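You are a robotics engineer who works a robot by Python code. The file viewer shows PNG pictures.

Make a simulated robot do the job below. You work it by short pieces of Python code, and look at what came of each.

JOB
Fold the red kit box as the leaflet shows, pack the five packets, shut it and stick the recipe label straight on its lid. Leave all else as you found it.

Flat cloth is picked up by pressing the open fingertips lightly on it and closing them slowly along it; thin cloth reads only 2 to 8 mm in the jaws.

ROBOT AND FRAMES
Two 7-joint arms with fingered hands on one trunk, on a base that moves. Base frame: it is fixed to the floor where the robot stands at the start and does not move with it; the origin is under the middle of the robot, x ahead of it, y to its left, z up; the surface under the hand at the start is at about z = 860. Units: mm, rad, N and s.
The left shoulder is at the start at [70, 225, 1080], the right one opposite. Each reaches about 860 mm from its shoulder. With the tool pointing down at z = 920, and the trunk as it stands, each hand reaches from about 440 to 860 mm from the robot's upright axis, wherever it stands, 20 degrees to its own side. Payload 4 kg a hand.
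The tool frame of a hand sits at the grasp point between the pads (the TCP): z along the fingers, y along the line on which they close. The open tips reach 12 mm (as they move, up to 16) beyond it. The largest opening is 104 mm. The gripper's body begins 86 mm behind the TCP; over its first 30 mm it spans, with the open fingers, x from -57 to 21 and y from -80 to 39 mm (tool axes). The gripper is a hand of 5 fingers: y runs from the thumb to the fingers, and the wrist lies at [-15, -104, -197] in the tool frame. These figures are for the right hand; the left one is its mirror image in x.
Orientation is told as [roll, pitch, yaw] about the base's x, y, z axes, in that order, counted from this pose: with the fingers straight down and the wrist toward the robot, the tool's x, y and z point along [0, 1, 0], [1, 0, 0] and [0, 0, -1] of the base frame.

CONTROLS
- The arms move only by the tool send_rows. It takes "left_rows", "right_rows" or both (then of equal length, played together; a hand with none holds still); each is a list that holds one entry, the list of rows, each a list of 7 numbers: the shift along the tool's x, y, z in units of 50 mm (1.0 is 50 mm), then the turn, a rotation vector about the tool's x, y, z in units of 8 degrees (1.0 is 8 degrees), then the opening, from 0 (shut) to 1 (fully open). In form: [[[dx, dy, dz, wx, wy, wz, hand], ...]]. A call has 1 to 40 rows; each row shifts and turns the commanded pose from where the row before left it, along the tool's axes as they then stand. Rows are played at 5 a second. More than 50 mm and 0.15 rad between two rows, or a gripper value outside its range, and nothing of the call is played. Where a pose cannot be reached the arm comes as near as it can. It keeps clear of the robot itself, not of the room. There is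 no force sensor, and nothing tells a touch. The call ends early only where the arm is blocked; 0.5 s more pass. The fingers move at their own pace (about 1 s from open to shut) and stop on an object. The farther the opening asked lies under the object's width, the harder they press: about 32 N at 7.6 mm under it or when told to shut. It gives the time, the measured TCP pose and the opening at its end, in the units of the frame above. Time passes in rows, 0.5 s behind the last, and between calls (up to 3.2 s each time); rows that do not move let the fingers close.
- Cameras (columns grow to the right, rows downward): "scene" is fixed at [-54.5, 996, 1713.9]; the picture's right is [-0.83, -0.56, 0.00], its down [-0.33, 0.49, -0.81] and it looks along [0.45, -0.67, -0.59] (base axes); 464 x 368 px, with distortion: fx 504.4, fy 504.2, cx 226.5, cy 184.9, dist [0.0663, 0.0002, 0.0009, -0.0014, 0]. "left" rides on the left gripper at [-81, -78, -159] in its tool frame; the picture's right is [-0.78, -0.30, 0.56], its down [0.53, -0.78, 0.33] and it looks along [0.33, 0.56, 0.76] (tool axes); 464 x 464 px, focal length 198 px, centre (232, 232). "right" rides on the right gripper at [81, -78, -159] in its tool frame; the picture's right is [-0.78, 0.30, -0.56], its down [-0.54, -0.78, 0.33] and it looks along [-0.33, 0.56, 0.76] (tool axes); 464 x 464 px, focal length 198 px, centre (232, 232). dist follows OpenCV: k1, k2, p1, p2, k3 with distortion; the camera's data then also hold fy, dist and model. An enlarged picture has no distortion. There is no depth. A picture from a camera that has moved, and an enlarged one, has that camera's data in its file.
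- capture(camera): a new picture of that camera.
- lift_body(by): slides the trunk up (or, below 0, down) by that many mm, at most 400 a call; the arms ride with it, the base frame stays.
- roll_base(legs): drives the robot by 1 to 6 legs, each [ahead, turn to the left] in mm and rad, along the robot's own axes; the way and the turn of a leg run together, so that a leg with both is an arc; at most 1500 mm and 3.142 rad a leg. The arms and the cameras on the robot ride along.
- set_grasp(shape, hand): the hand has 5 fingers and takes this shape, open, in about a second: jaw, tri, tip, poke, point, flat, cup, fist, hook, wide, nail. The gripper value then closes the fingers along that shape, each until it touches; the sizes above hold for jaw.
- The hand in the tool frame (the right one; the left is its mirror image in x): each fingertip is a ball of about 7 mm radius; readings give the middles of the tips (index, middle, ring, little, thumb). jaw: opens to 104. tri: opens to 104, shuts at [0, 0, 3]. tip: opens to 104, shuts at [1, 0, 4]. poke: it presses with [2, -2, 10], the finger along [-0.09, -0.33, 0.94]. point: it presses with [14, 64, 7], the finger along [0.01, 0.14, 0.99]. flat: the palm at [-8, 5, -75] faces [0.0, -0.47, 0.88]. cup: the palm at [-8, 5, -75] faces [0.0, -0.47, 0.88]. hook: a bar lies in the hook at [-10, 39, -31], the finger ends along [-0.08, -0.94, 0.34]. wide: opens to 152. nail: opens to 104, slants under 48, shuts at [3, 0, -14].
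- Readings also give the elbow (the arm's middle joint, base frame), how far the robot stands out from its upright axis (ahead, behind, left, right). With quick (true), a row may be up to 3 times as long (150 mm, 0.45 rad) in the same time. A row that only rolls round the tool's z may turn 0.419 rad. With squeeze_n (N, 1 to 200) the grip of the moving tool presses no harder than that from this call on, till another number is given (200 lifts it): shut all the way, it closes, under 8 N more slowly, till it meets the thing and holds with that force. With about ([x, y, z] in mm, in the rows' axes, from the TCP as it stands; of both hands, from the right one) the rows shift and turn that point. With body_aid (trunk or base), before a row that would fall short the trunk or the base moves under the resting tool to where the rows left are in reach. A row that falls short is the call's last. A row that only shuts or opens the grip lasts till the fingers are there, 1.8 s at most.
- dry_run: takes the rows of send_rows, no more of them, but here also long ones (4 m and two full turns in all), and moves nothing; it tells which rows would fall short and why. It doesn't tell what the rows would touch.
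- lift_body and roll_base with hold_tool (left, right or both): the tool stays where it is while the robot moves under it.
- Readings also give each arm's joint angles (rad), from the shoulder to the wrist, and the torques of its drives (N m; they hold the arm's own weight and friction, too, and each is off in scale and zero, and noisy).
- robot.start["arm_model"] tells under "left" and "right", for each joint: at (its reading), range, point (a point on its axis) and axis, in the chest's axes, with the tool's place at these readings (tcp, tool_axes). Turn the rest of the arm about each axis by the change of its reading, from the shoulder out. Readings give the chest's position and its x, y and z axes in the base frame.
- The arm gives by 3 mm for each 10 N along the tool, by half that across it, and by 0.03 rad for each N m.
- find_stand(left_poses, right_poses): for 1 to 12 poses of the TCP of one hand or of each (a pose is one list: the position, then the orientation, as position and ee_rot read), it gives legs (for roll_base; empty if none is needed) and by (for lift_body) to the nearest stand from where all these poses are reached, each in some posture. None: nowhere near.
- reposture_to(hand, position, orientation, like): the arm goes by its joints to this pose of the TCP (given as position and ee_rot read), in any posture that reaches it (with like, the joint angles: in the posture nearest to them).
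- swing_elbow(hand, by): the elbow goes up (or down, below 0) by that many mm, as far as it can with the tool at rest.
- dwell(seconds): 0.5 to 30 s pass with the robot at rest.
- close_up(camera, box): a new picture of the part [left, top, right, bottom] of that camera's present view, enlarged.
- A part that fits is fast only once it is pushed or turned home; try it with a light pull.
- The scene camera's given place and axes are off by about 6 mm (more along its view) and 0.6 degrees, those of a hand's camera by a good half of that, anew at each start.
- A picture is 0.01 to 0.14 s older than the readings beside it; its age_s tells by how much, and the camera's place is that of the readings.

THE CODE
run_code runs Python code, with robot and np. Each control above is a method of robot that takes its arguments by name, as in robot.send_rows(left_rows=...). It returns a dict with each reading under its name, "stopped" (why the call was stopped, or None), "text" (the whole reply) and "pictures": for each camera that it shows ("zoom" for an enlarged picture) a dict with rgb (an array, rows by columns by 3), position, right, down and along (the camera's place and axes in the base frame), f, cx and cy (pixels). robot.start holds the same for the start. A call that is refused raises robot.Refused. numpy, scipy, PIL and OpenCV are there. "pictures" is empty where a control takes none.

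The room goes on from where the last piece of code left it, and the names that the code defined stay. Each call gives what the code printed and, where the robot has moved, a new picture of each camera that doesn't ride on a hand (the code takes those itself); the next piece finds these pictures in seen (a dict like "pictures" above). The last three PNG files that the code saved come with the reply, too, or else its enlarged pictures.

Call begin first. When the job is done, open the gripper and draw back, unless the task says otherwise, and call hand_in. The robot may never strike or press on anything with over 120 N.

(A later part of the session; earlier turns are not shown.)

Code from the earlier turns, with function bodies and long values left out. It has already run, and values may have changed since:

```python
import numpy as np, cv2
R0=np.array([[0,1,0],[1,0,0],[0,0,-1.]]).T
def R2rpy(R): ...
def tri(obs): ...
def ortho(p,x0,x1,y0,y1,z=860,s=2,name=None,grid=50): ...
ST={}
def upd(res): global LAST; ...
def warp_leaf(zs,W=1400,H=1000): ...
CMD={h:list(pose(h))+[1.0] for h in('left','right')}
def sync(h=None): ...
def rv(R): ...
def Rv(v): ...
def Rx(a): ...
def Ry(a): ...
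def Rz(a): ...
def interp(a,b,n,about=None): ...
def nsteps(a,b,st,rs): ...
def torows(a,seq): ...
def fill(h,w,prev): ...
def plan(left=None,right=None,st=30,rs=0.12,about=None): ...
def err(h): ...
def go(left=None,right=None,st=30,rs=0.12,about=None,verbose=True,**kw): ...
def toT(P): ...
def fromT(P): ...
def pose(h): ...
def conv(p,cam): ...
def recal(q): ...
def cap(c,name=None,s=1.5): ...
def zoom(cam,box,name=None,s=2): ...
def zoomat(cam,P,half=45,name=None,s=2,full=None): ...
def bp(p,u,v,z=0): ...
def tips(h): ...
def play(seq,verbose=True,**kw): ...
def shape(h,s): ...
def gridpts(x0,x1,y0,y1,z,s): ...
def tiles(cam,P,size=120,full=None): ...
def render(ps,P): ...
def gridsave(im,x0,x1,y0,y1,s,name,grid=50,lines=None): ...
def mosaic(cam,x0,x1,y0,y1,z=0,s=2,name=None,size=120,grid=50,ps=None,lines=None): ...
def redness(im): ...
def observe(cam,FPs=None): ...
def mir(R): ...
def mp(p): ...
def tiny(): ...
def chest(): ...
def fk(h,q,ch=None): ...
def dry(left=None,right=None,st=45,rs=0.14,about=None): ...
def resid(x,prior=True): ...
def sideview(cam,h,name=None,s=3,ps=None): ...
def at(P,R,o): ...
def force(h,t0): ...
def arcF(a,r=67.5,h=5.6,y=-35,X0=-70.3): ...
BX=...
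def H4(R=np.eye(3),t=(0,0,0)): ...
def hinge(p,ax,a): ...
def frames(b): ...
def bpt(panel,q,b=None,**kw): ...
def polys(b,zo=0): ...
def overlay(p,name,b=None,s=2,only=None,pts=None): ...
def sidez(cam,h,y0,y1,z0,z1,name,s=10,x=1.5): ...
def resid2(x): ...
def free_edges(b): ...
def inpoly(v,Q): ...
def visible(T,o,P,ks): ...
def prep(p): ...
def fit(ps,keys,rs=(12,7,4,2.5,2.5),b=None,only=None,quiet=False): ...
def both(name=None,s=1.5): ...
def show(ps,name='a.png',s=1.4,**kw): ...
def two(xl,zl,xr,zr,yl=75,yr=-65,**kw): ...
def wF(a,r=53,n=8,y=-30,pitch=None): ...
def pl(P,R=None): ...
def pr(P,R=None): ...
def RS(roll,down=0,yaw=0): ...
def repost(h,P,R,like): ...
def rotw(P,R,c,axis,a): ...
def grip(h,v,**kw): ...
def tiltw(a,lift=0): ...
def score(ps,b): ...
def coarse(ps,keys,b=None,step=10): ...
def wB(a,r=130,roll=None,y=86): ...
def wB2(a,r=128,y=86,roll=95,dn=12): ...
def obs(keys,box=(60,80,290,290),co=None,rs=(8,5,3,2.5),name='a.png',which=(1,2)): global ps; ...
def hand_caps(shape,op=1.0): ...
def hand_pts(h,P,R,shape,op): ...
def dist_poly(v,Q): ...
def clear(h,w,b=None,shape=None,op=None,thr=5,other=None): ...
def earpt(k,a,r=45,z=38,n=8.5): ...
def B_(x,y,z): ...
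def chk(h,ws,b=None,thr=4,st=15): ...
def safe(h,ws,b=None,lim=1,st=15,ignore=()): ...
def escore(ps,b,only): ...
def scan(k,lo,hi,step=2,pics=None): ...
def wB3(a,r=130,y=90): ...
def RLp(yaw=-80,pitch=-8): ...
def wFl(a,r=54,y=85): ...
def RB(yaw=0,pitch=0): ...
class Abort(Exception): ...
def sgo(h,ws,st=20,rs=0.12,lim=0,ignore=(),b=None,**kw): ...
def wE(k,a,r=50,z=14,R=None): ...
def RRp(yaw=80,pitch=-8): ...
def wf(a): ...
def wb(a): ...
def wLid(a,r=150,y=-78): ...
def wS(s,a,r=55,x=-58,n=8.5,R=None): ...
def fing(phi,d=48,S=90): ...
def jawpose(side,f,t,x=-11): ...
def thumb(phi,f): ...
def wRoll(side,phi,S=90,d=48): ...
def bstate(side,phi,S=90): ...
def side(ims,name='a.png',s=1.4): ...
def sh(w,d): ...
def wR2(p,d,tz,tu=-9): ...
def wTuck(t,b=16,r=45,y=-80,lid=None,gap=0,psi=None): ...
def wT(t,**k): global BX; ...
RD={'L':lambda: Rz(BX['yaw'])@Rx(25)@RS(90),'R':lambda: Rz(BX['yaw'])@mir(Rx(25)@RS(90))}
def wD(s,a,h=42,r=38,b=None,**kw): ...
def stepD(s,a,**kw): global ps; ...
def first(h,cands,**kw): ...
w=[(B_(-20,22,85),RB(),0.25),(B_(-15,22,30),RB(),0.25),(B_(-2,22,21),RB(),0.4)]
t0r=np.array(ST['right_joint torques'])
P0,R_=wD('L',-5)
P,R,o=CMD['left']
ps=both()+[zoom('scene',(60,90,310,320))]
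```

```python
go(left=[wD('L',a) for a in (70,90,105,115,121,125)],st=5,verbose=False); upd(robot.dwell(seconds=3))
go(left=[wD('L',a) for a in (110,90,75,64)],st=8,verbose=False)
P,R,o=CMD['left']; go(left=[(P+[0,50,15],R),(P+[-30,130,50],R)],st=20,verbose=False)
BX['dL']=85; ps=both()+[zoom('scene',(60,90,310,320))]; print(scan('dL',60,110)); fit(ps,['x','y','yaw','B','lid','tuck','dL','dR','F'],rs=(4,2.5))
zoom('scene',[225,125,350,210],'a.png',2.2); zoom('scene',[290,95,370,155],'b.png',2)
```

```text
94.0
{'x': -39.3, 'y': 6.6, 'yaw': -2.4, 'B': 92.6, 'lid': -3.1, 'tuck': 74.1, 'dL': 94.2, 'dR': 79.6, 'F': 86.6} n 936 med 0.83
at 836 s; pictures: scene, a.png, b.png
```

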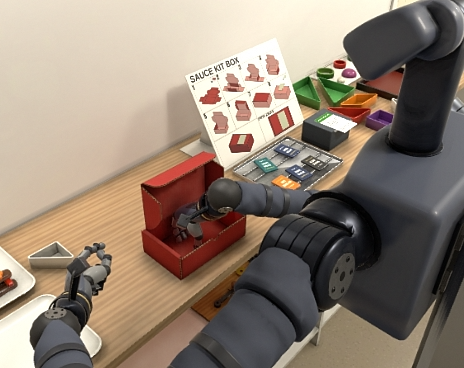

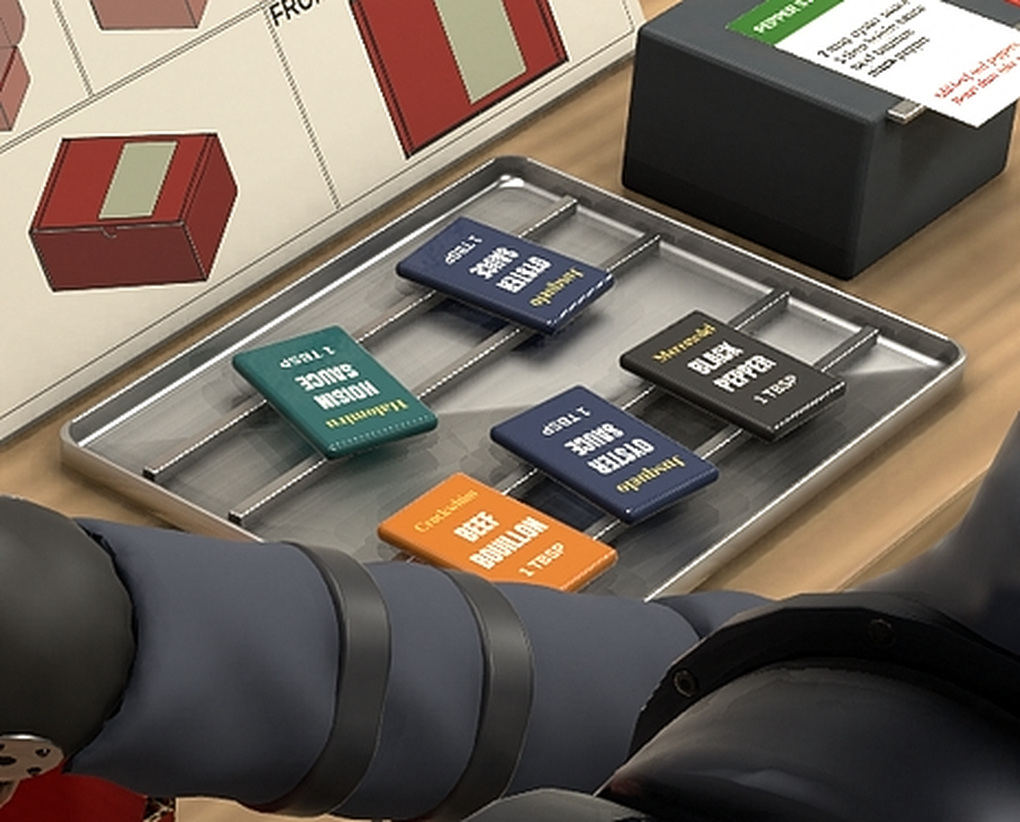

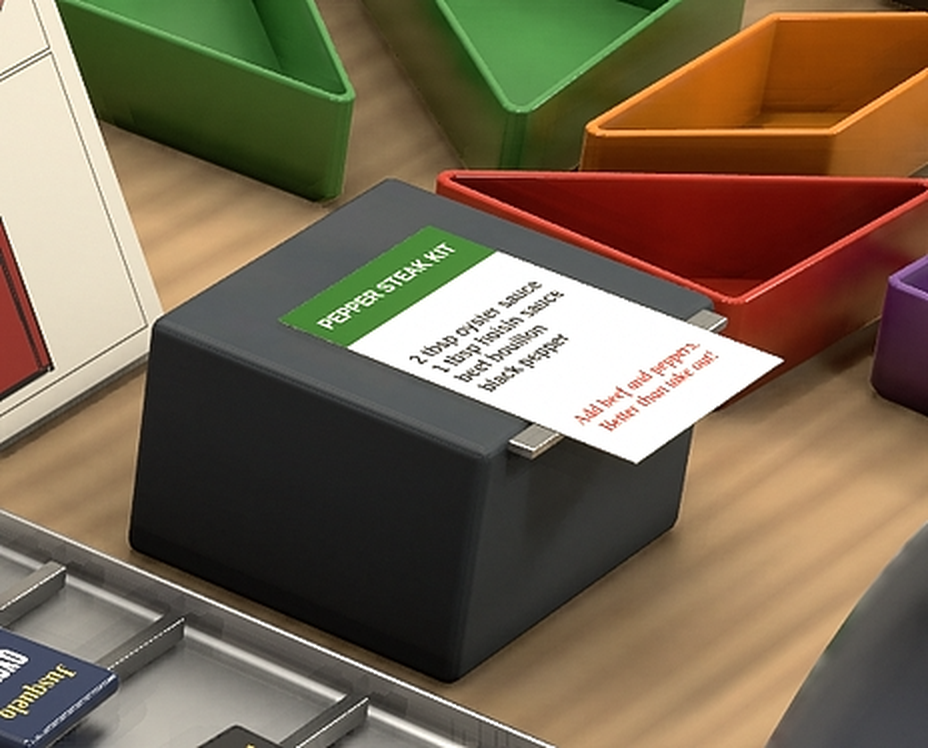

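```python
go(right=[(B_(-2,22,21),RB(),0.4)],st=5,verbose=False)
sgo('right',[(B_(-15,15,30),RB(),0.25),(B_(-20,10,85),RB(),0.25),(B_(-90,0,95),RB(),0.25),(B_(-100,-130,110),RB(20),0.25)],st=25,lim=1)
first('right',[[((-40,-400,150),Rz(40)@R0,0.6)],[((-20,-400,150),Rz(20)@R0,0.6)]])
upd(robot.dwell(seconds=.5)); T1=tiles('right',gridpts(-150,130,-600,-270,15,1),100)
first('right',[[((-10,-560,170),Rz(60)@R0,0.6)],[((-10,-540,170),Rz(40)@R0,0.6)]])
upd(robot.dwell(seconds=.5)); T2=tiles('right',gridpts(-150,130,-600,-270,15,1),100)
print(ST['right_joint angles'],toT(ST['right_elbow']))
mosaic('right',-150,130,-600,-270,z=18,s=3,name='a.png',ps=T1,grid=20); mosaic('right',-150,130,-600,-270,z=18,s=3,name='b.png',ps=T2,grid=20)
```

```text
[1.035, 0.981, -0.349, 0.724, 1.452, -1.761, -1.438] [-303.49 -491.81  308.9 ]
at 847 s; pictures: scene, a.png, b.png
```

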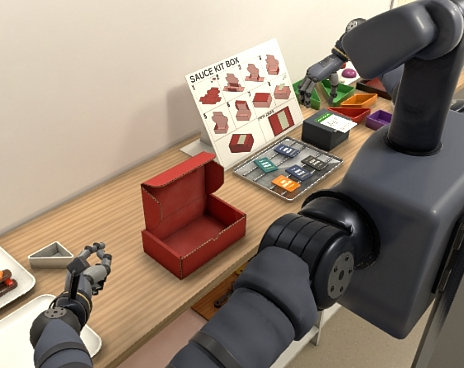

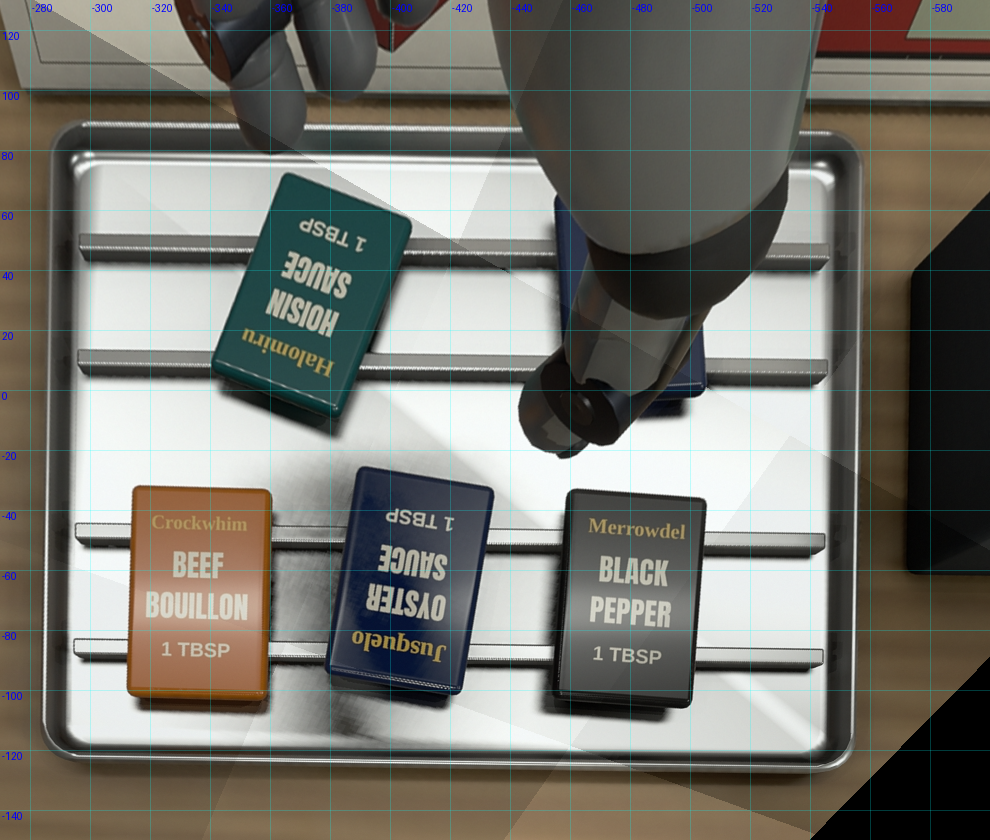

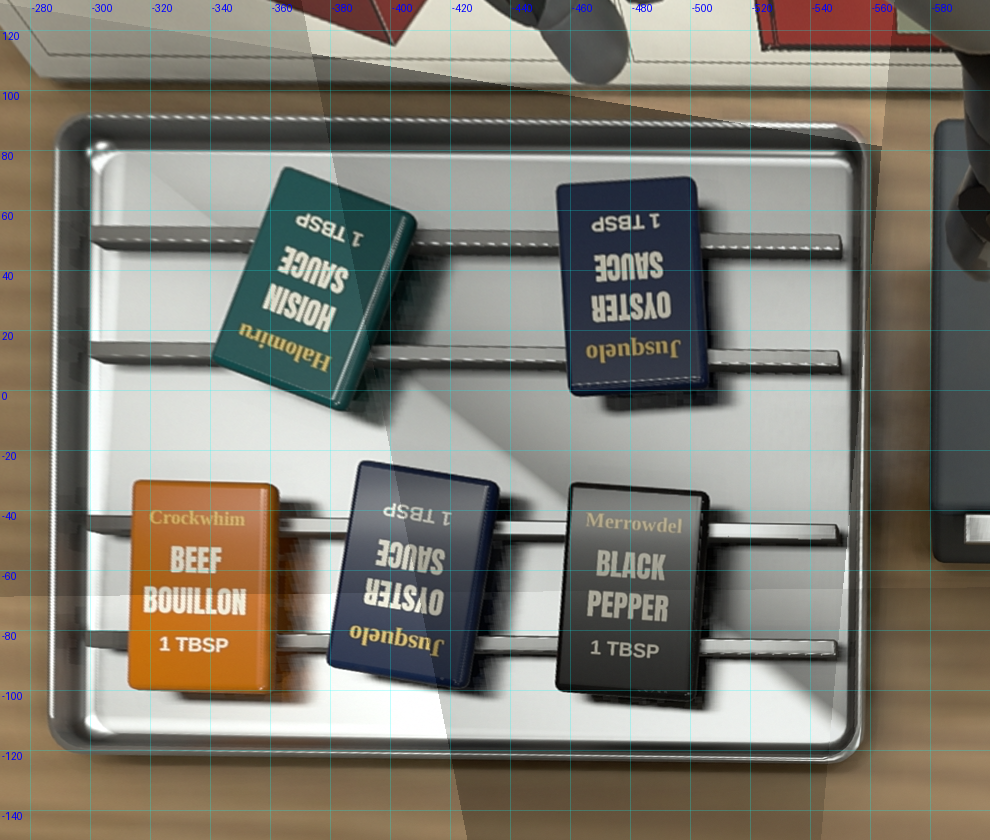

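```python
PK={'beef':(-67.5,-336.5,-1.7),'oy1':(-63,-406.5,-9),'pep':(-68.8,-480,-4),'hoi':(32.3,-373.7,-20.5),'oy2':(32.7,-480.5,3.3)}
first('right',[[((-60,-400,140),Rz(80)@R0,0.6)]])
shape('right','tip'); grip('right',0.52); upd(robot.dwell(seconds=1)); print(ST['right_fingertips'],ST['right_gripper_width'])
def wPk(n,z,op=0.52,roll=0,along=0):
    x,y,a=PK[n]; R=Rz(90+a)@Rx(roll)@R0; P=np.array([x,y,z])+Rz(a)@[along,0,0]
    return (P-R@[0.5,0,3.5],R,op)
for n in PK: print(n,dry(right=[wPk(n,60),wPk(n,15)])[:150])
sgo('right',[wPk('beef',60),wPk('beef',36)],st=15); upd(robot.dwell(seconds=.5)); print(tips('right')[[0,4]])
def pkview(n,name='a.png'):
    x,y,a=PK[n]; c=[np.array([x,y,18])+Rz(a)@[sx*35,sy*23,0] for sx,sy in((1,1),(1,-1),(-1,-1),(-1,1),(1,1))]
    mosaic('right',x-60,x+60,y-70,y+70,z=18,s=5,name=name,size=90,grid=10,lines=[c])
pkview('beef')
```

```text
right tip 98.5 [[-0.1, 57.6, 3.1], [-9.0, -2.5, -41.1], [-25.4, -8.6, -49.3], [-37.3, -9.4, -57.2], [0.3, -58.7, 2.3]] None
right [ -58.9 -402.1  137.2] err [ 1.1 -2.1 -2.8] [ 0.1 -0.   0.2] w 52.2
[[0.0, 34.0, 4.5], [-8.8, -4.3, -47.2], [-24.9, -6.6, -55.1], [-37.1, -8.6, -62.0], [0.6, -34.2, 2.2]] 52.8
beef ok
oy1 ok
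pep ok
hoi ok
oy2 right hand would fall short: row 4, 5 (row 4: the arm is stretched; short by 15.0 mm and 0.017 rad; no clear posture reaches the last pose from here; 
[[ -65.39 -304.64   34.47]
 [ -67.78 -372.81   36.43]]
at 856 s; pictures: scene, a.png
```

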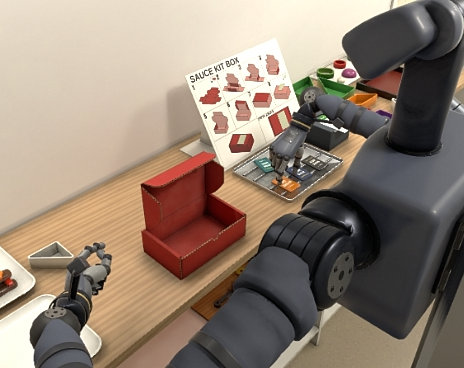

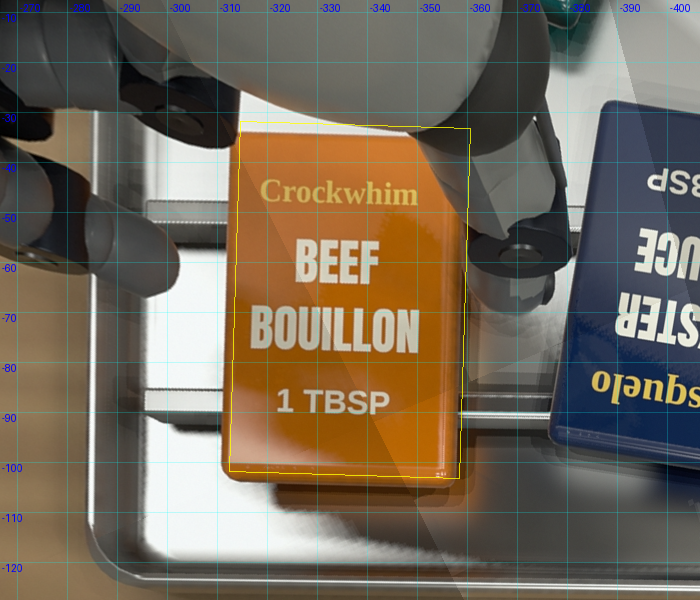

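```python
PK={k:(x-1.2,y+1.8,a) for k,(x,y,a) in PK.items()}
def servo(h,w,n=2,st=8):
    go(**{h:[w]},st=st,verbose=False); es=[]
    for i in range(n):
        e=pose(h)[0]-w[0]
        if np.linalg.norm(e)<1.0: break
        go(**{h:[(CMD[h][0]-e*0.8,w[1],w[2])]},verbose=False)
    return CMD[h][0]-w[0]
def pick(n,roll=0,along=0,op=0.53):
    off=servo('right',wPk(n,32,op,roll,along)); w=wPk(n,15.3,op,roll,along)
    go(right=[(w[0]+off,w[1],op)],st=4,verbose=False); e=pose('right')[0]-w[0]; print('down',e,tips('right')[[0,4]].round(1).tolist())
    if e[2]>3: raise Abort('blocked')
    grip('right',0.30,squeeze_n=6,verbose=False); upd(robot.dwell(seconds=0.8)); print('width',ST['right_gripper_width'])
    P,R,o=CMD['right']; go(right=[(P+[0,0,10],R,o),(P+[0,0,45],R,o)],st=6,verbose=False); print('width',ST['right_gripper_width'])
pick('beef')
side([zoom('right',[130,170,330,370]),zoom('scene',[240,120,340,210])])
```

```text
down [ 0.87  0.87 -1.6 ] [[-66.7, -299.0, 12.7], [-68.8, -368.0, 14.9]]
width 43.0
width 43.0
at 863 s; pictures: scene, a.png
```

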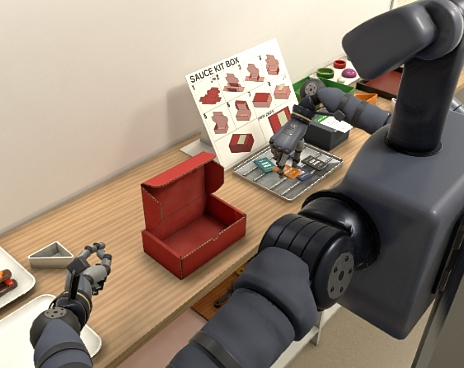

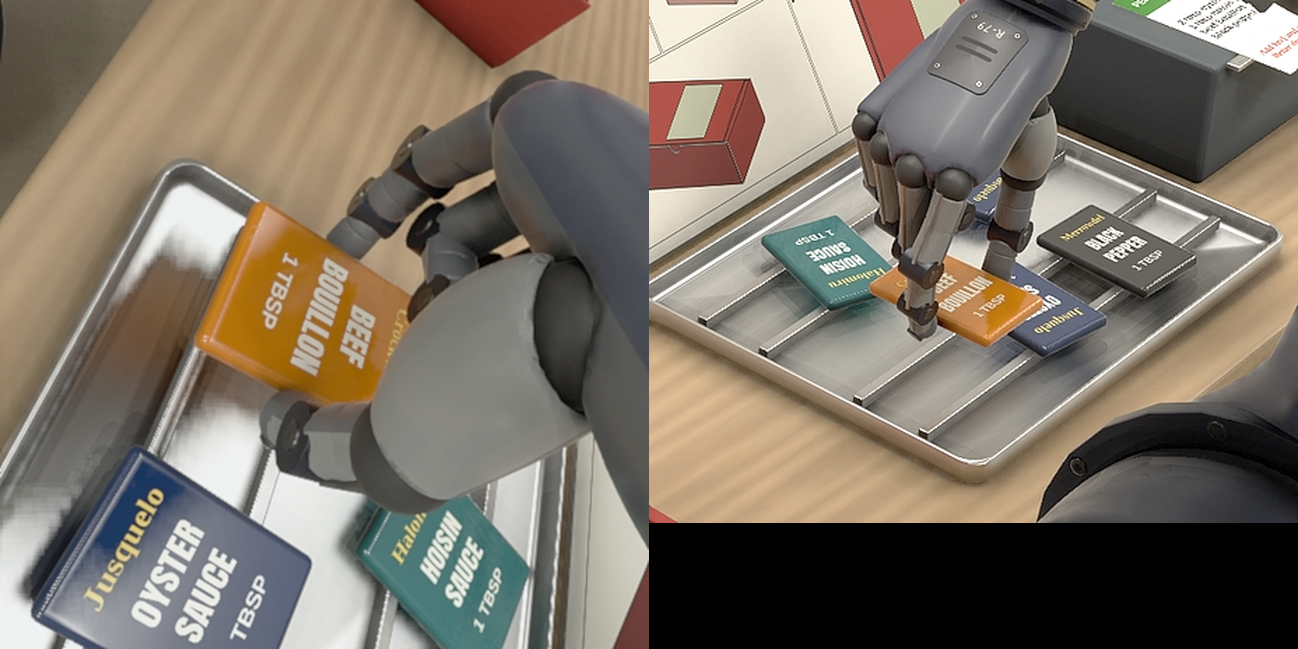

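```python
def place(y,level,roll=0):
    o=CMD['right'][2]; Rr=Rx(0)@RB()@np.eye(3) if not roll else RB()@Rv([0,np.radians(roll),0])
    P,R,_=CMD['right']
    w=[((P[0],P[1],110),R,o),(B_(-60,-230,115),Rz(45)@R0,o),(B_(-70,-110,105),RB(15),o),(B_(-65,y,100),Rr,o),(B_(-12,y,90),Rr,o),(B_(-3,y,60),Rr,o)]
    if not safe('right',[(a,b,0.43) for a,b,c in w],lim=1): raise Abort
    go(right=w,st=25,rs=0.12,verbose=False)
    if abs(ST['right_gripper_width']-43)>4: print('width',ST['right_gripper_width']); raise Abort
    z=12.3+7*level
    off=servo('right',(B_(0,y,z+15),Rr,o)); go(right=[(B_(0,y,z)+off,Rr,o)],st=4,verbose=False); print('placed err',pose('right')[0]-B_(0,y,z),ST['right_gripper_width'])
    grip('right',0.55,verbose=False); upd(robot.dwell(seconds=0.5))
    go(right=[(B_(0,y,z+22)+off,Rr,0.55),(B_(-5,y,70),Rr,0.45),(B_(-15,y,88),RB(),0.45),(B_(-70,y,100),RB(),0.5)],st=12,verbose=False)
place(42,0)
obs(['x','y','yaw','B','lid','tuck','dL','dR','F'],box=(60,90,310,320),name=None); side([ps[0],ps[1]])
```

```text
placed err [-0.03 -0.8   2.8 ] 41.6
{'x': -40.0, 'y': 6.5, 'yaw': -2.2, 'B': 92.5, 'lid': -3.3, 'tuck': 74.9, 'dL': 93.3, 'dR': 81.1, 'F': 87.3} n 1031 med 0.83
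at 877 s; pictures: scene, a.png
```

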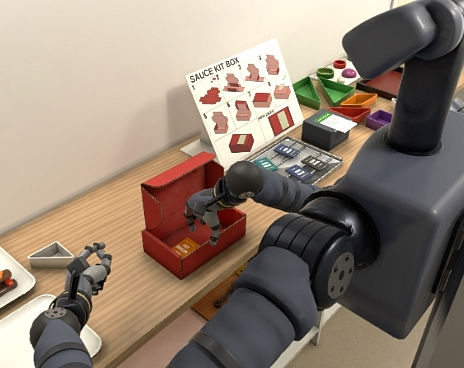

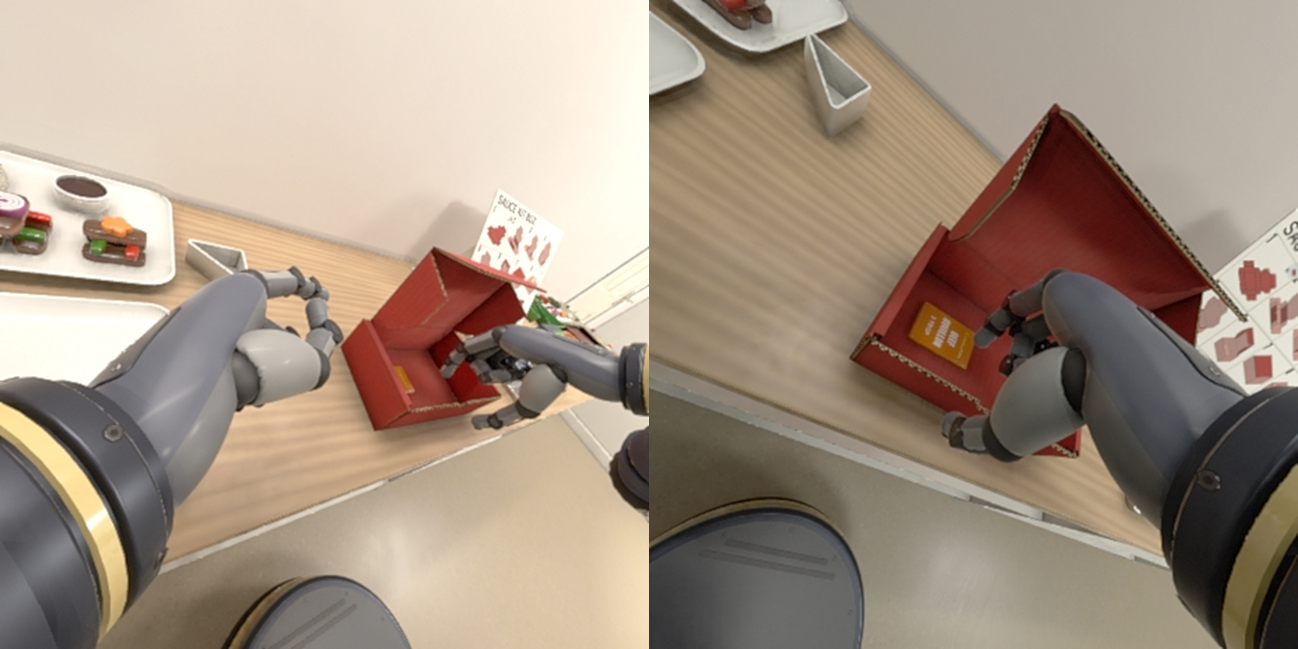

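```python
def place(y,level,roll=0):
    o=CMD['right'][2]; Rr=RB() if not roll else RB()@Rv([0,np.radians(roll),0])
    P,R,_=CMD['right']
    w=[((P[0],P[1],110),R,o),(B_(-60,-230,115),Rz(45)@R0,o),(B_(-70,-110,105),RB(15),o),(B_(-65,y,100),Rr,o),(B_(-12,y,90),Rr,o),(B_(-3,y,60),Rr,o)]
    if not safe('right',[(a,b,0.43) for a,b,c in w],lim=1): raise Abort
    go(right=w,st=25,rs=0.12,verbose=False)
    if abs(ST['right_gripper_width']-43)>4: print('width',ST['right_gripper_width']); raise Abort
    z=14.3+6.5*level
    off=servo('right',(B_(0,y,z+15),Rr,o)); go(right=[(B_(0,y,z)+off,Rr,o)],st=4,verbose=False); print('placed err',pose('right')[0]-B_(0,y,z),ST['right_gripper_width'])
    grip('right',0.55,verbose=False); upd(robot.dwell(seconds=0.5))
    go(right=[(B_(0,y,z+22)+off,Rr,0.55),(B_(-5,y,70),Rr,0.45),(B_(-15,y,88),RB(),0.45),(B_(-70,y,100),RB(),0.5)],st=12,verbose=False)
def fetch(n,roll=0,along=0):
    sgo('right',[(B_(-75,-110,105),RB(15),0.53),(B_(-60,-230,115),Rz(45)@R0,0.53),wPk(n,100,0.53,roll,along),wPk(n,45,0.53,roll,along)],st=30,rs=0.14,lim=1)
    pick(n,roll,along); return zoom('right',[130,170,330,370])
z1=fetch('oy1'); place(-36,0); side([z1,cap('right')])
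```

```text
down [ 0.14 -0.6   2.2 ] [[-58.2, -371.5, 16.2], [-68.5, -439.5, 18.0]]
width 43.5
width 43.5
placed err [ 1.32 -1.48  0.7 ] 42.9
at 902 s; pictures: scene, a.png
```

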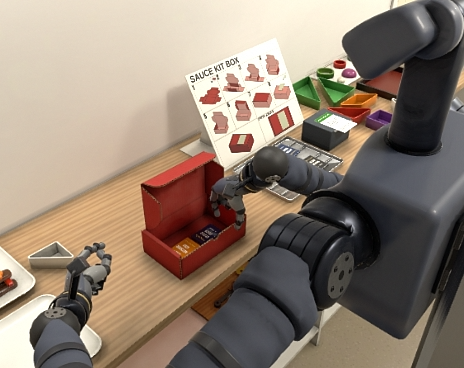

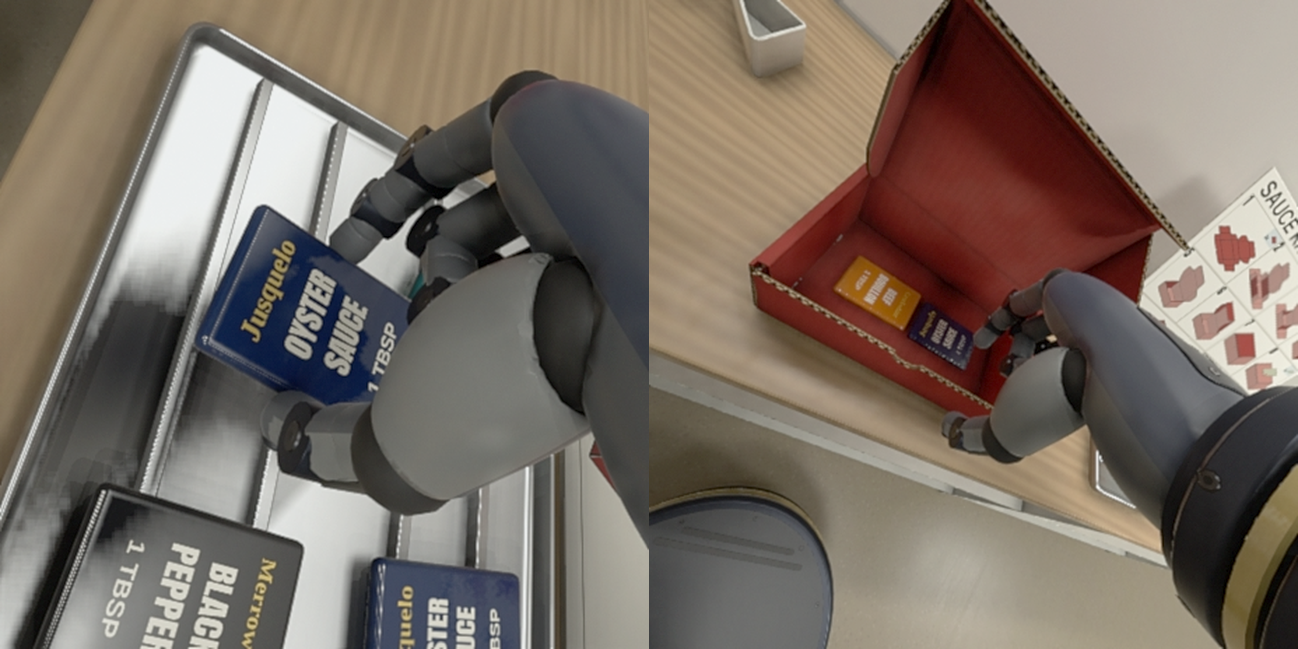

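```python
z1=fetch('pep',op:=0 ) if False else fetch('pep'); place(42,1); side([z1,cap('right')])
```

```text
down [-0.14  0.2  -0.3 ] [[-67.9, -443.9, 15.3], [-70.8, -513.9, 15.5]]
width 42.5
width 42.5
placed err [-1.45  0.33  0.1 ] 42.6
at 928 s; pictures: scene, a.png
```

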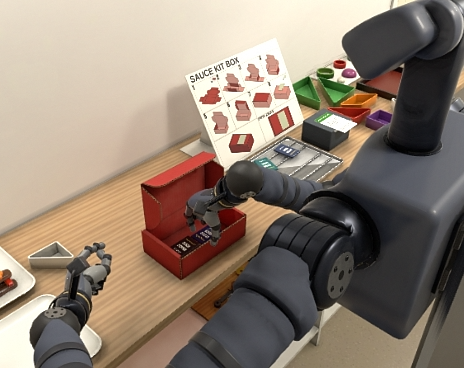

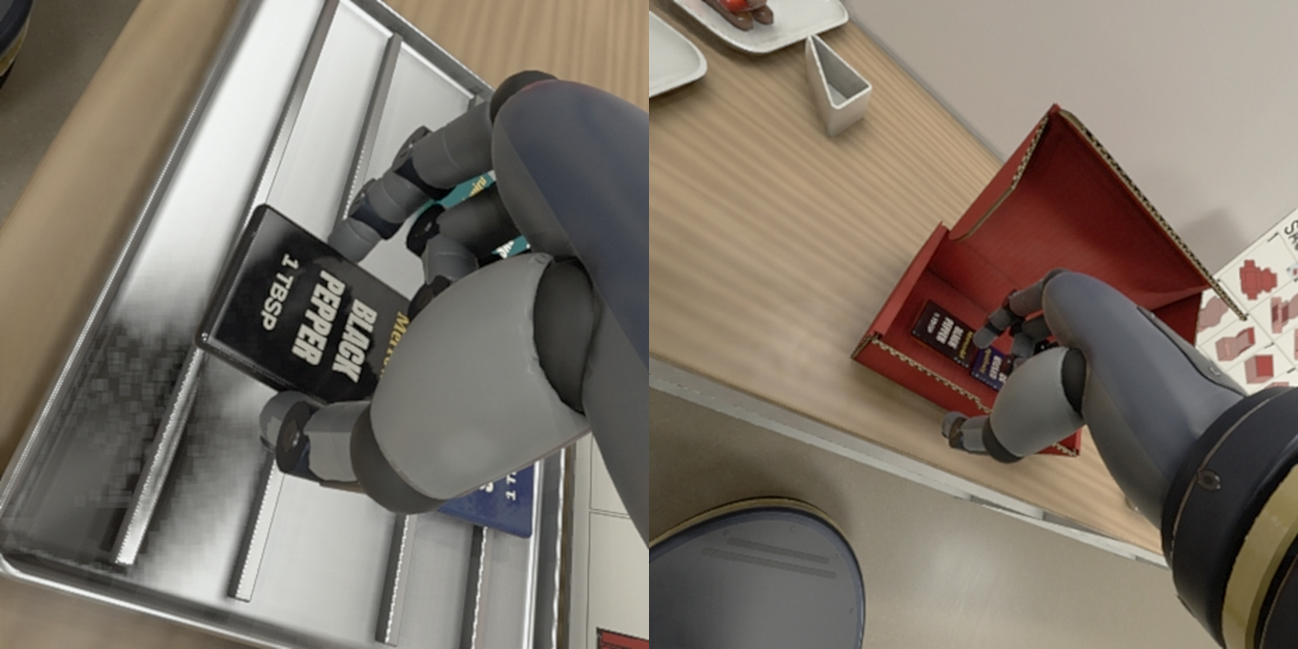

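```python
z1=fetch('hoi',along=-2.5); place(-36,1); side([z1,cap('right')])
for roll in (10,15,-10,-15):
    w=wPk('oy2',15,0.53,roll); print(roll,(w[0]+w[1]@[-15,-104,-197]).round())
```

```text
down [1.36 0.97 4.1 ] [[43.4, -338.1, 19.9], [18.4, -403.7, 20.1]]
Traceback (most recent call last):
  File "code117", line 2, in <module>
    z1=fetch('hoi',along=-2.5); place(-36,1); side([z1,cap('right')])
  File "code115", line 15, in fetch
    pick(n,roll,along); return zoom('right',[130,170,330,370])
    ~~~~^^^^^^^^^^^^^^
  File "code113", line 13, in pick
    if e[2]>3: raise Abort('blocked')
               ^^^^^^^^^^^^^^^^^^^^^^
Abort: blocked
at 936 s; pictures: scene
```

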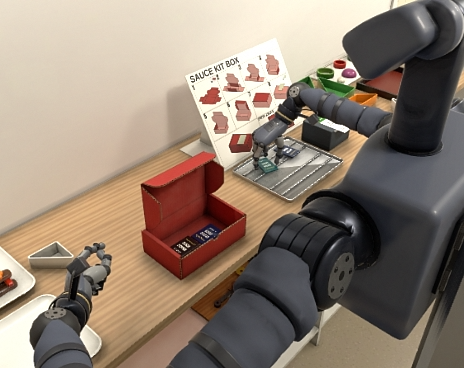

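```python
z0=zoom('right',[150,190,310,350])
P,R,o=CMD['right']; go(right=[(P+[0,0,22],R,o)],st=6,verbose=False)
PK['hoi']=(PK['hoi'][0]-1.5,PK['hoi'][1]+0.5,-10)
pick('hoi',op=0.55); side([z0,zoom('right',[130,170,330,370])])
```

```text
down [ 0.41 -1.07 -0.6 ] [[36.4, -337.5, 14.0], [24.7, -407.7, 15.3]]
width 42.4
width 42.4
at 943 s; pictures: scene, a.png
```

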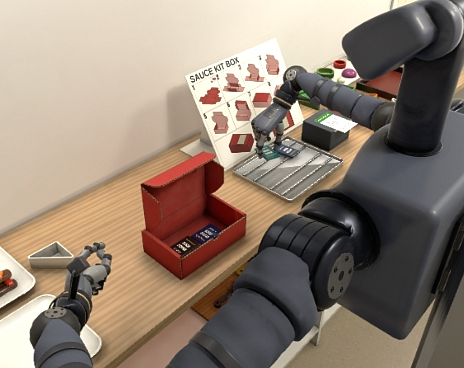

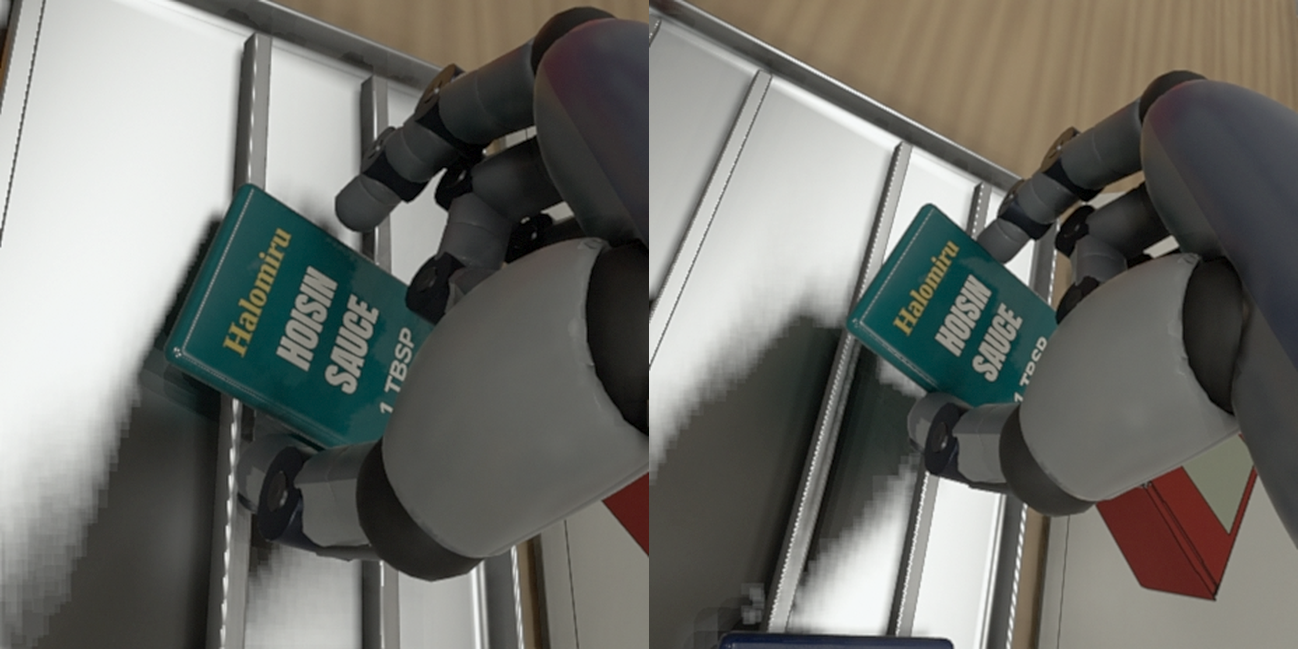

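```python
place(-36,1); z1=cap('right')
r=upd(robot.lift_body(by=-70,hold_tool='both')); print(r['stopped'],toT(ST['chest position']),err('right')[0],err('left')[0])
PK['oy2']=(PK['oy2'][0]-2,PK['oy2'][1],-5)
for roll in (0,8,-8):
    w=wPk('oy2',15,0.54,roll); print(roll,(w[0]+w[1]@[-15,-104,-197]).round(),dry(right=[(B_(-75,-110,105),RB(15),0.53),(B_(-60,-230,115),Rz(45)@R0,0.53),wPk('oy2',100,0.54,roll),w])[:120])
side([z1])
```

```text
placed err [ 0.85 -0.23 -0.  ] 42.3
None [-545.29    4.    318.1 ] [-0.21 -2.42  2.3 ] [ 2.35  0.42 -1.85]
0 [  36. -584.  215.] ok
8 [  64. -586.  211.] right hand would fall short: row 14, 16 (row 14: the arm is stretched; short by 11.0 mm and 0.017 rad; no clear posture 
-8 [   8. -581.  216.] ok
at 959 s; pictures: scene, a.png
```

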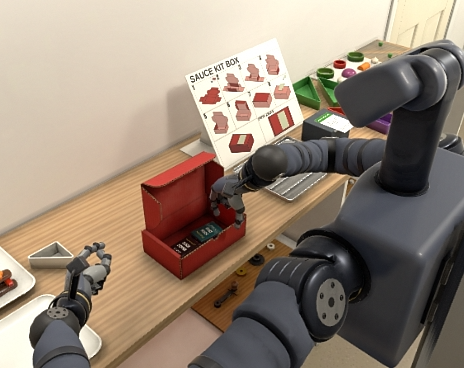

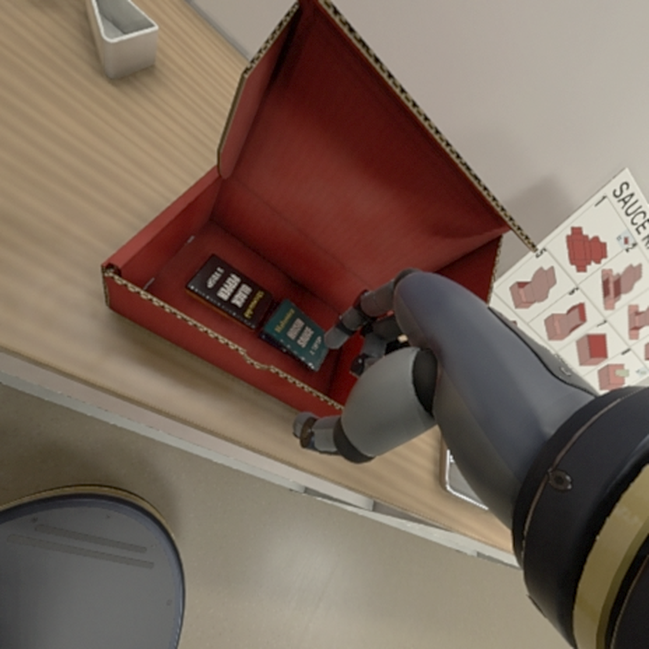

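```python
sgo('right',[(B_(-75,-110,105),RB(15),0.53),(B_(-60,-230,115),Rz(45)@R0,0.53),wPk('oy2',100,0.55),wPk('oy2',45,0.55)],st=30,rs=0.14,lim=1)
pick('oy2',op=0.55); z1=zoom('right',[130,170,330,370])
place(3,2); side([z1,zoom('right',[60,110,290,340])])
```

```text
down [ 0.15 -0.81  0.9 ] [[33.6, -444.3, 15.6], [27.9, -515.5, 16.8]]
width 44.7
width 44.7
placed err [-2.49 -0.19  0.9 ] 44.5
at 984 s; pictures: scene, a.png
```

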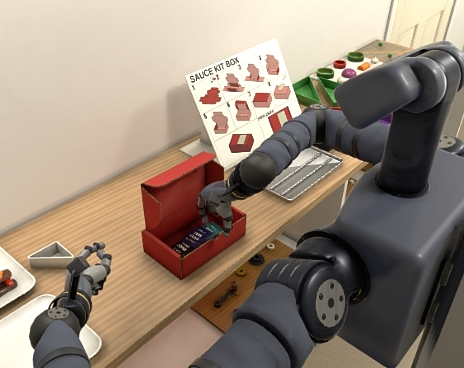

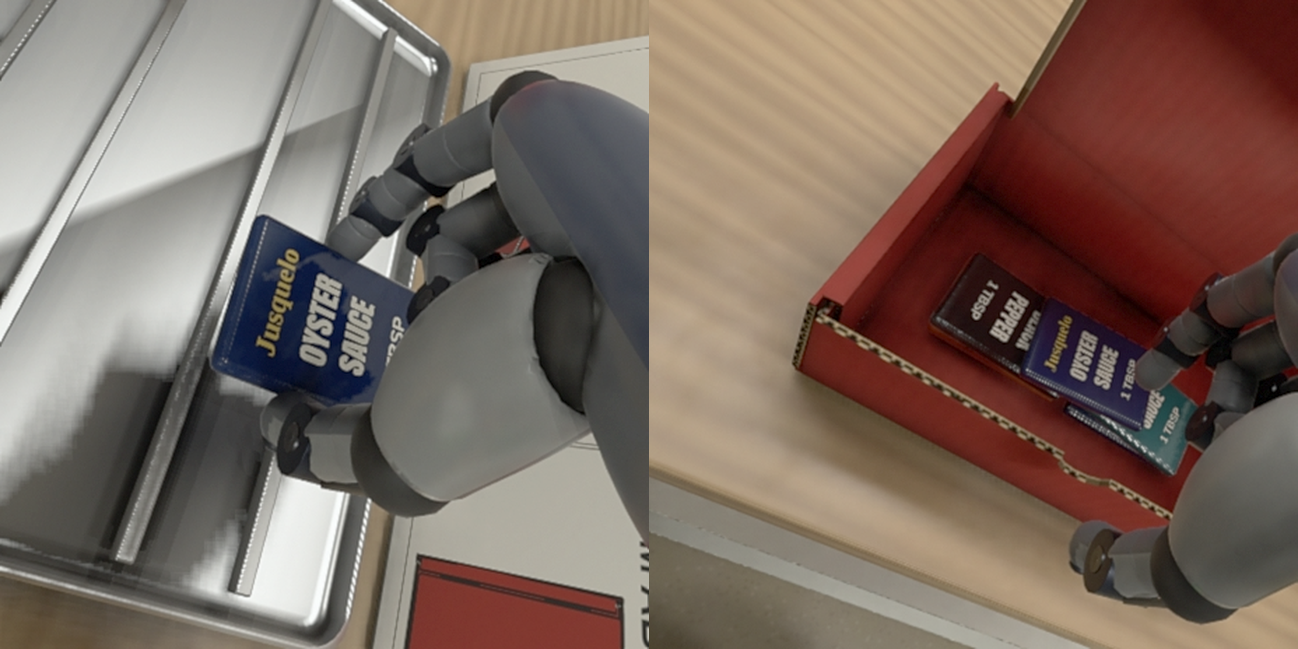

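```python
sgo('right',[(B_(-90,-120,125),RB(15),0.5),(B_(-60,-200,170),RB(25),0.5)],st=25)
r=upd(robot.lift_body(by=130,hold_tool='both')); print(r['stopped'],toT(ST['chest position']))
shape('right','jaw'); shape('left','jaw')
def wHold(z,u=3.0): 
    f=np.array([u,z]); return jawpose('L',f,f-26*np.array([np.cos(np.radians(35)),np.sin(np.radians(35))]),x=-19)
w=wHold(110); print(clear('left',wHold(76)))
first('left',[[(w[0]+[0,90,50],w[1],w[2])],[(w[0]+[-30,90,60],Rz(-60)@Ry(-20)@R0,w[2]),(w[0]+[0,90,50],w[1],w[2])]])
upd(robot.dwell(seconds=1))
obs(['x','y','yaw','B','lid','tuck','dL','dR','F'],box=(60,90,310,320),name=None)
sgo('left',[wHold(110),wHold(88)],st=15); off=servo('left',wHold(86)); upd(robot.dwell(seconds=.5))
Mi=np.linalg.inv(frames(BX)['base']); print((np.c_[tips('left'),np.ones(5)]@Mi.T)[:,:3],ST['left_joint angles'])
side([zoomat('left',B_(-10,104,72),50),zoomat('right',B_(-10,104,72),40)])
```

```text
None [-545.14    3.62  447.1 ]
right jaw 96.4 [[6.9, 59.0, 3.5], [-11.3, 53.5, 4.8], [-26.7, 51.4, 2.5], [-43.2, 47.1, -14.2], [1.0, -60.0, 2.5]] None
left jaw 95.5 [[-5.9, 55.0, 4.0], [11.6, 55.3, 4.1], [27.0, 54.8, 2.1], [44.0, 47.9, -14.8], [-1.6, -55.1, 2.6]] None
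idx-SL:0 mid-SL:0 idx-s1L:0 mid-s1L:0 idx-s2L:1 mid-s2L:1 ring-SL:3 ring-s1L:3 ring-s2L:5
{'x': -42.3, 'y': 6.3, 'yaw': -2.3, 'B': 89.8, 'lid': 0.5, 'tuck': 72.5, 'dL': 98.5, 'dR': 78.0, 'F': 90.3} n 1071 med 0.66
[[-25.04 105.32  87.23]
 [ -8.35 106.64  86.34]
 [  7.38 106.3   90.05]
 [ 23.94 112.28 101.89]
 [-19.29 127.79  72.53]] [0.475, 0.593, -0.55, 1.353, 1.983, -1.307, -1.513]
at 999 s; pictures: scene, a.png
```

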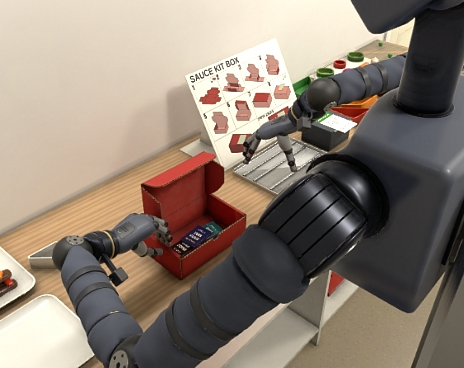

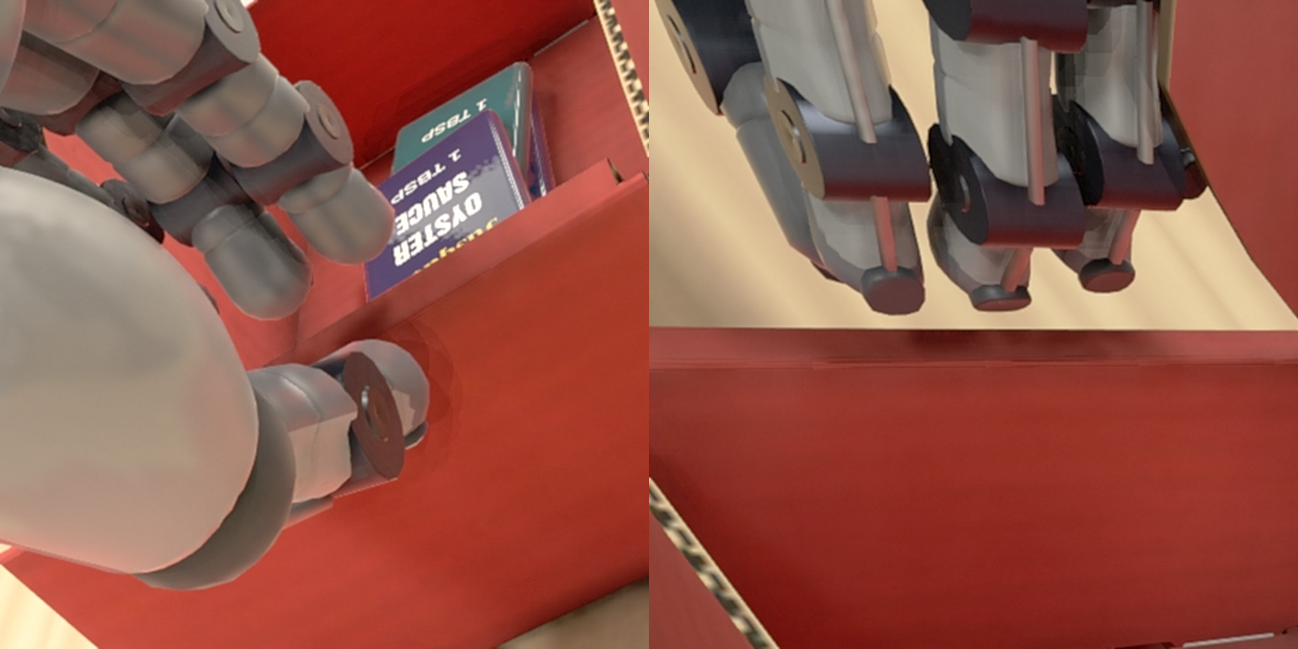

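```python
t0=np.array(ST['left_joint torques'])
for z in (78,74,71,69):
    w=wHold(z); go(left=[(w[0]+off+[0,-0.5,0],w[1],w[2])],st=3,verbose=False)
    print(z,force('left',t0),(np.c_[tips('left'),np.ones(5)]@Mi.T)[:2,:3].round(1).tolist())
obs(['x','y','yaw','B','lid','tuck','dR','F'],box=(60,90,310,320),name=None)
BC=dict(BX,B=92,lid=0)
def wC(th,t=None,y=0,b=22,r=38,pitch=None,L=None,gapf=0):
    bb=dict(BC,lid=th,tuck=t if t is not None else 74); Bm=frames(bb)['base'][:3,:3]
    f=bpt('lid',(263-b,y,-8.4-gapf),b=bb)
    if pitch is None:
        T=bpt('tuck',(263+r,y,-8.4),b=bb); d=Bm.T@(f-T); L=np.hypot(d[0],d[2]); pitch=-np.degrees(np.arctan2(d[2],d[0]))
    R=Bm@Ry(pitch)@R0
    return (f-R@[0,L/2,3.7],R,float((L-14.5)/104))
PATH=[(-4,dict(pitch=0,L=95,gapf=4)),(5,dict(pitch=0,L=95)),(15,dict(pitch=-2,L=95)),(25,dict(pitch=-6,L=90)),(35,dict(pitch=-9,L=80)),(42,dict(t=68)),(46,dict(t=85)),(50,dict(t=100)),(54,dict(t=110)),(60,dict(t=110)),(66,dict(t=110))]
for th,k in PATH:
    w=wC(th,**k); print(th,w[0].round(),round(w[2],2),round(np.degrees(np.arcsin(w[1][2,1]))),clear('right',w,dict(BC,lid=max(th,0),tuck=max(74,k.get('t',74))),thr=3))
tiny()
```

```text
78 [-1.39  0.87  3.02] [[-25.6, 104.8, 78.9], [-9.7, 104.9, 78.6]]
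74 [-3.08  3.36  8.54] [[-25.5, 104.9, 78.6], [-8.8, 103.3, 79.3]]
71 [-0.48  1.45 11.84] [[-25.5, 105.0, 78.2], [-8.8, 103.4, 79.0]]
69 [-0.73  3.49 15.25] [[-25.3, 104.9, 78.1], [-9.3, 104.6, 79.4]]
{'x': -41.8, 'y': 5.4, 'yaw': -2.1, 'B': 91.7, 'lid': -3.5, 'tuck': 78.8, 'dR': 77.9, 'F': 90.2} n 1030 med 0.75
-4 [ -9.   4. 177.] 0.77 0 
5 [-30.   5. 178.] 0.77 0 ring-lid:0 idx-lid:0 mid-lid:0 lit-lid:2 lit-tuck:3
15 [-48.   6. 174.] 0.77 2 idx-lid:0 mid-lid:0 ring-lid:1
25 [-64.   6. 165.] 0.73 6 idx-lid:0 mid-lid:0 ring-lid:1
35 [-75.   7. 155.] 0.63 9 thumb-tuck:-4 idx-lid:0 mid-lid:0 ring-lid:2
42 [-76.   7. 155.] 0.44 -3 idx-lid:0 mid-lid:0 ring-lid:3
46 [-80.   7. 143.] 0.41 12 idx-lid:0 mid-lid:0 ring-lid:2 thumb-tuck:2
50 [-82.   7. 132.] 0.37 25 idx-lid:0 mid-lid:0 ring-lid:2 thumb-tuck:2
54 [-84.   7. 122.] 0.34 36 idx-lid:0 mid-lid:0 ring-lid:1 thumb-tuck:2
60 [-89.   7. 111.] 0.34 42 idx-lid:0 mid-lid:0 ring-lid:1 thumb-tuck:2
66 [-93.   7.  99.] 0.34 48 idx-lid:0 mid-lid:0 ring-lid:1 thumb-tuck:2
at 1002 s; pictures: scene, t.png
```

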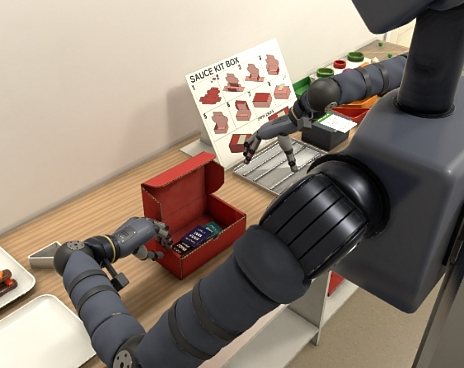

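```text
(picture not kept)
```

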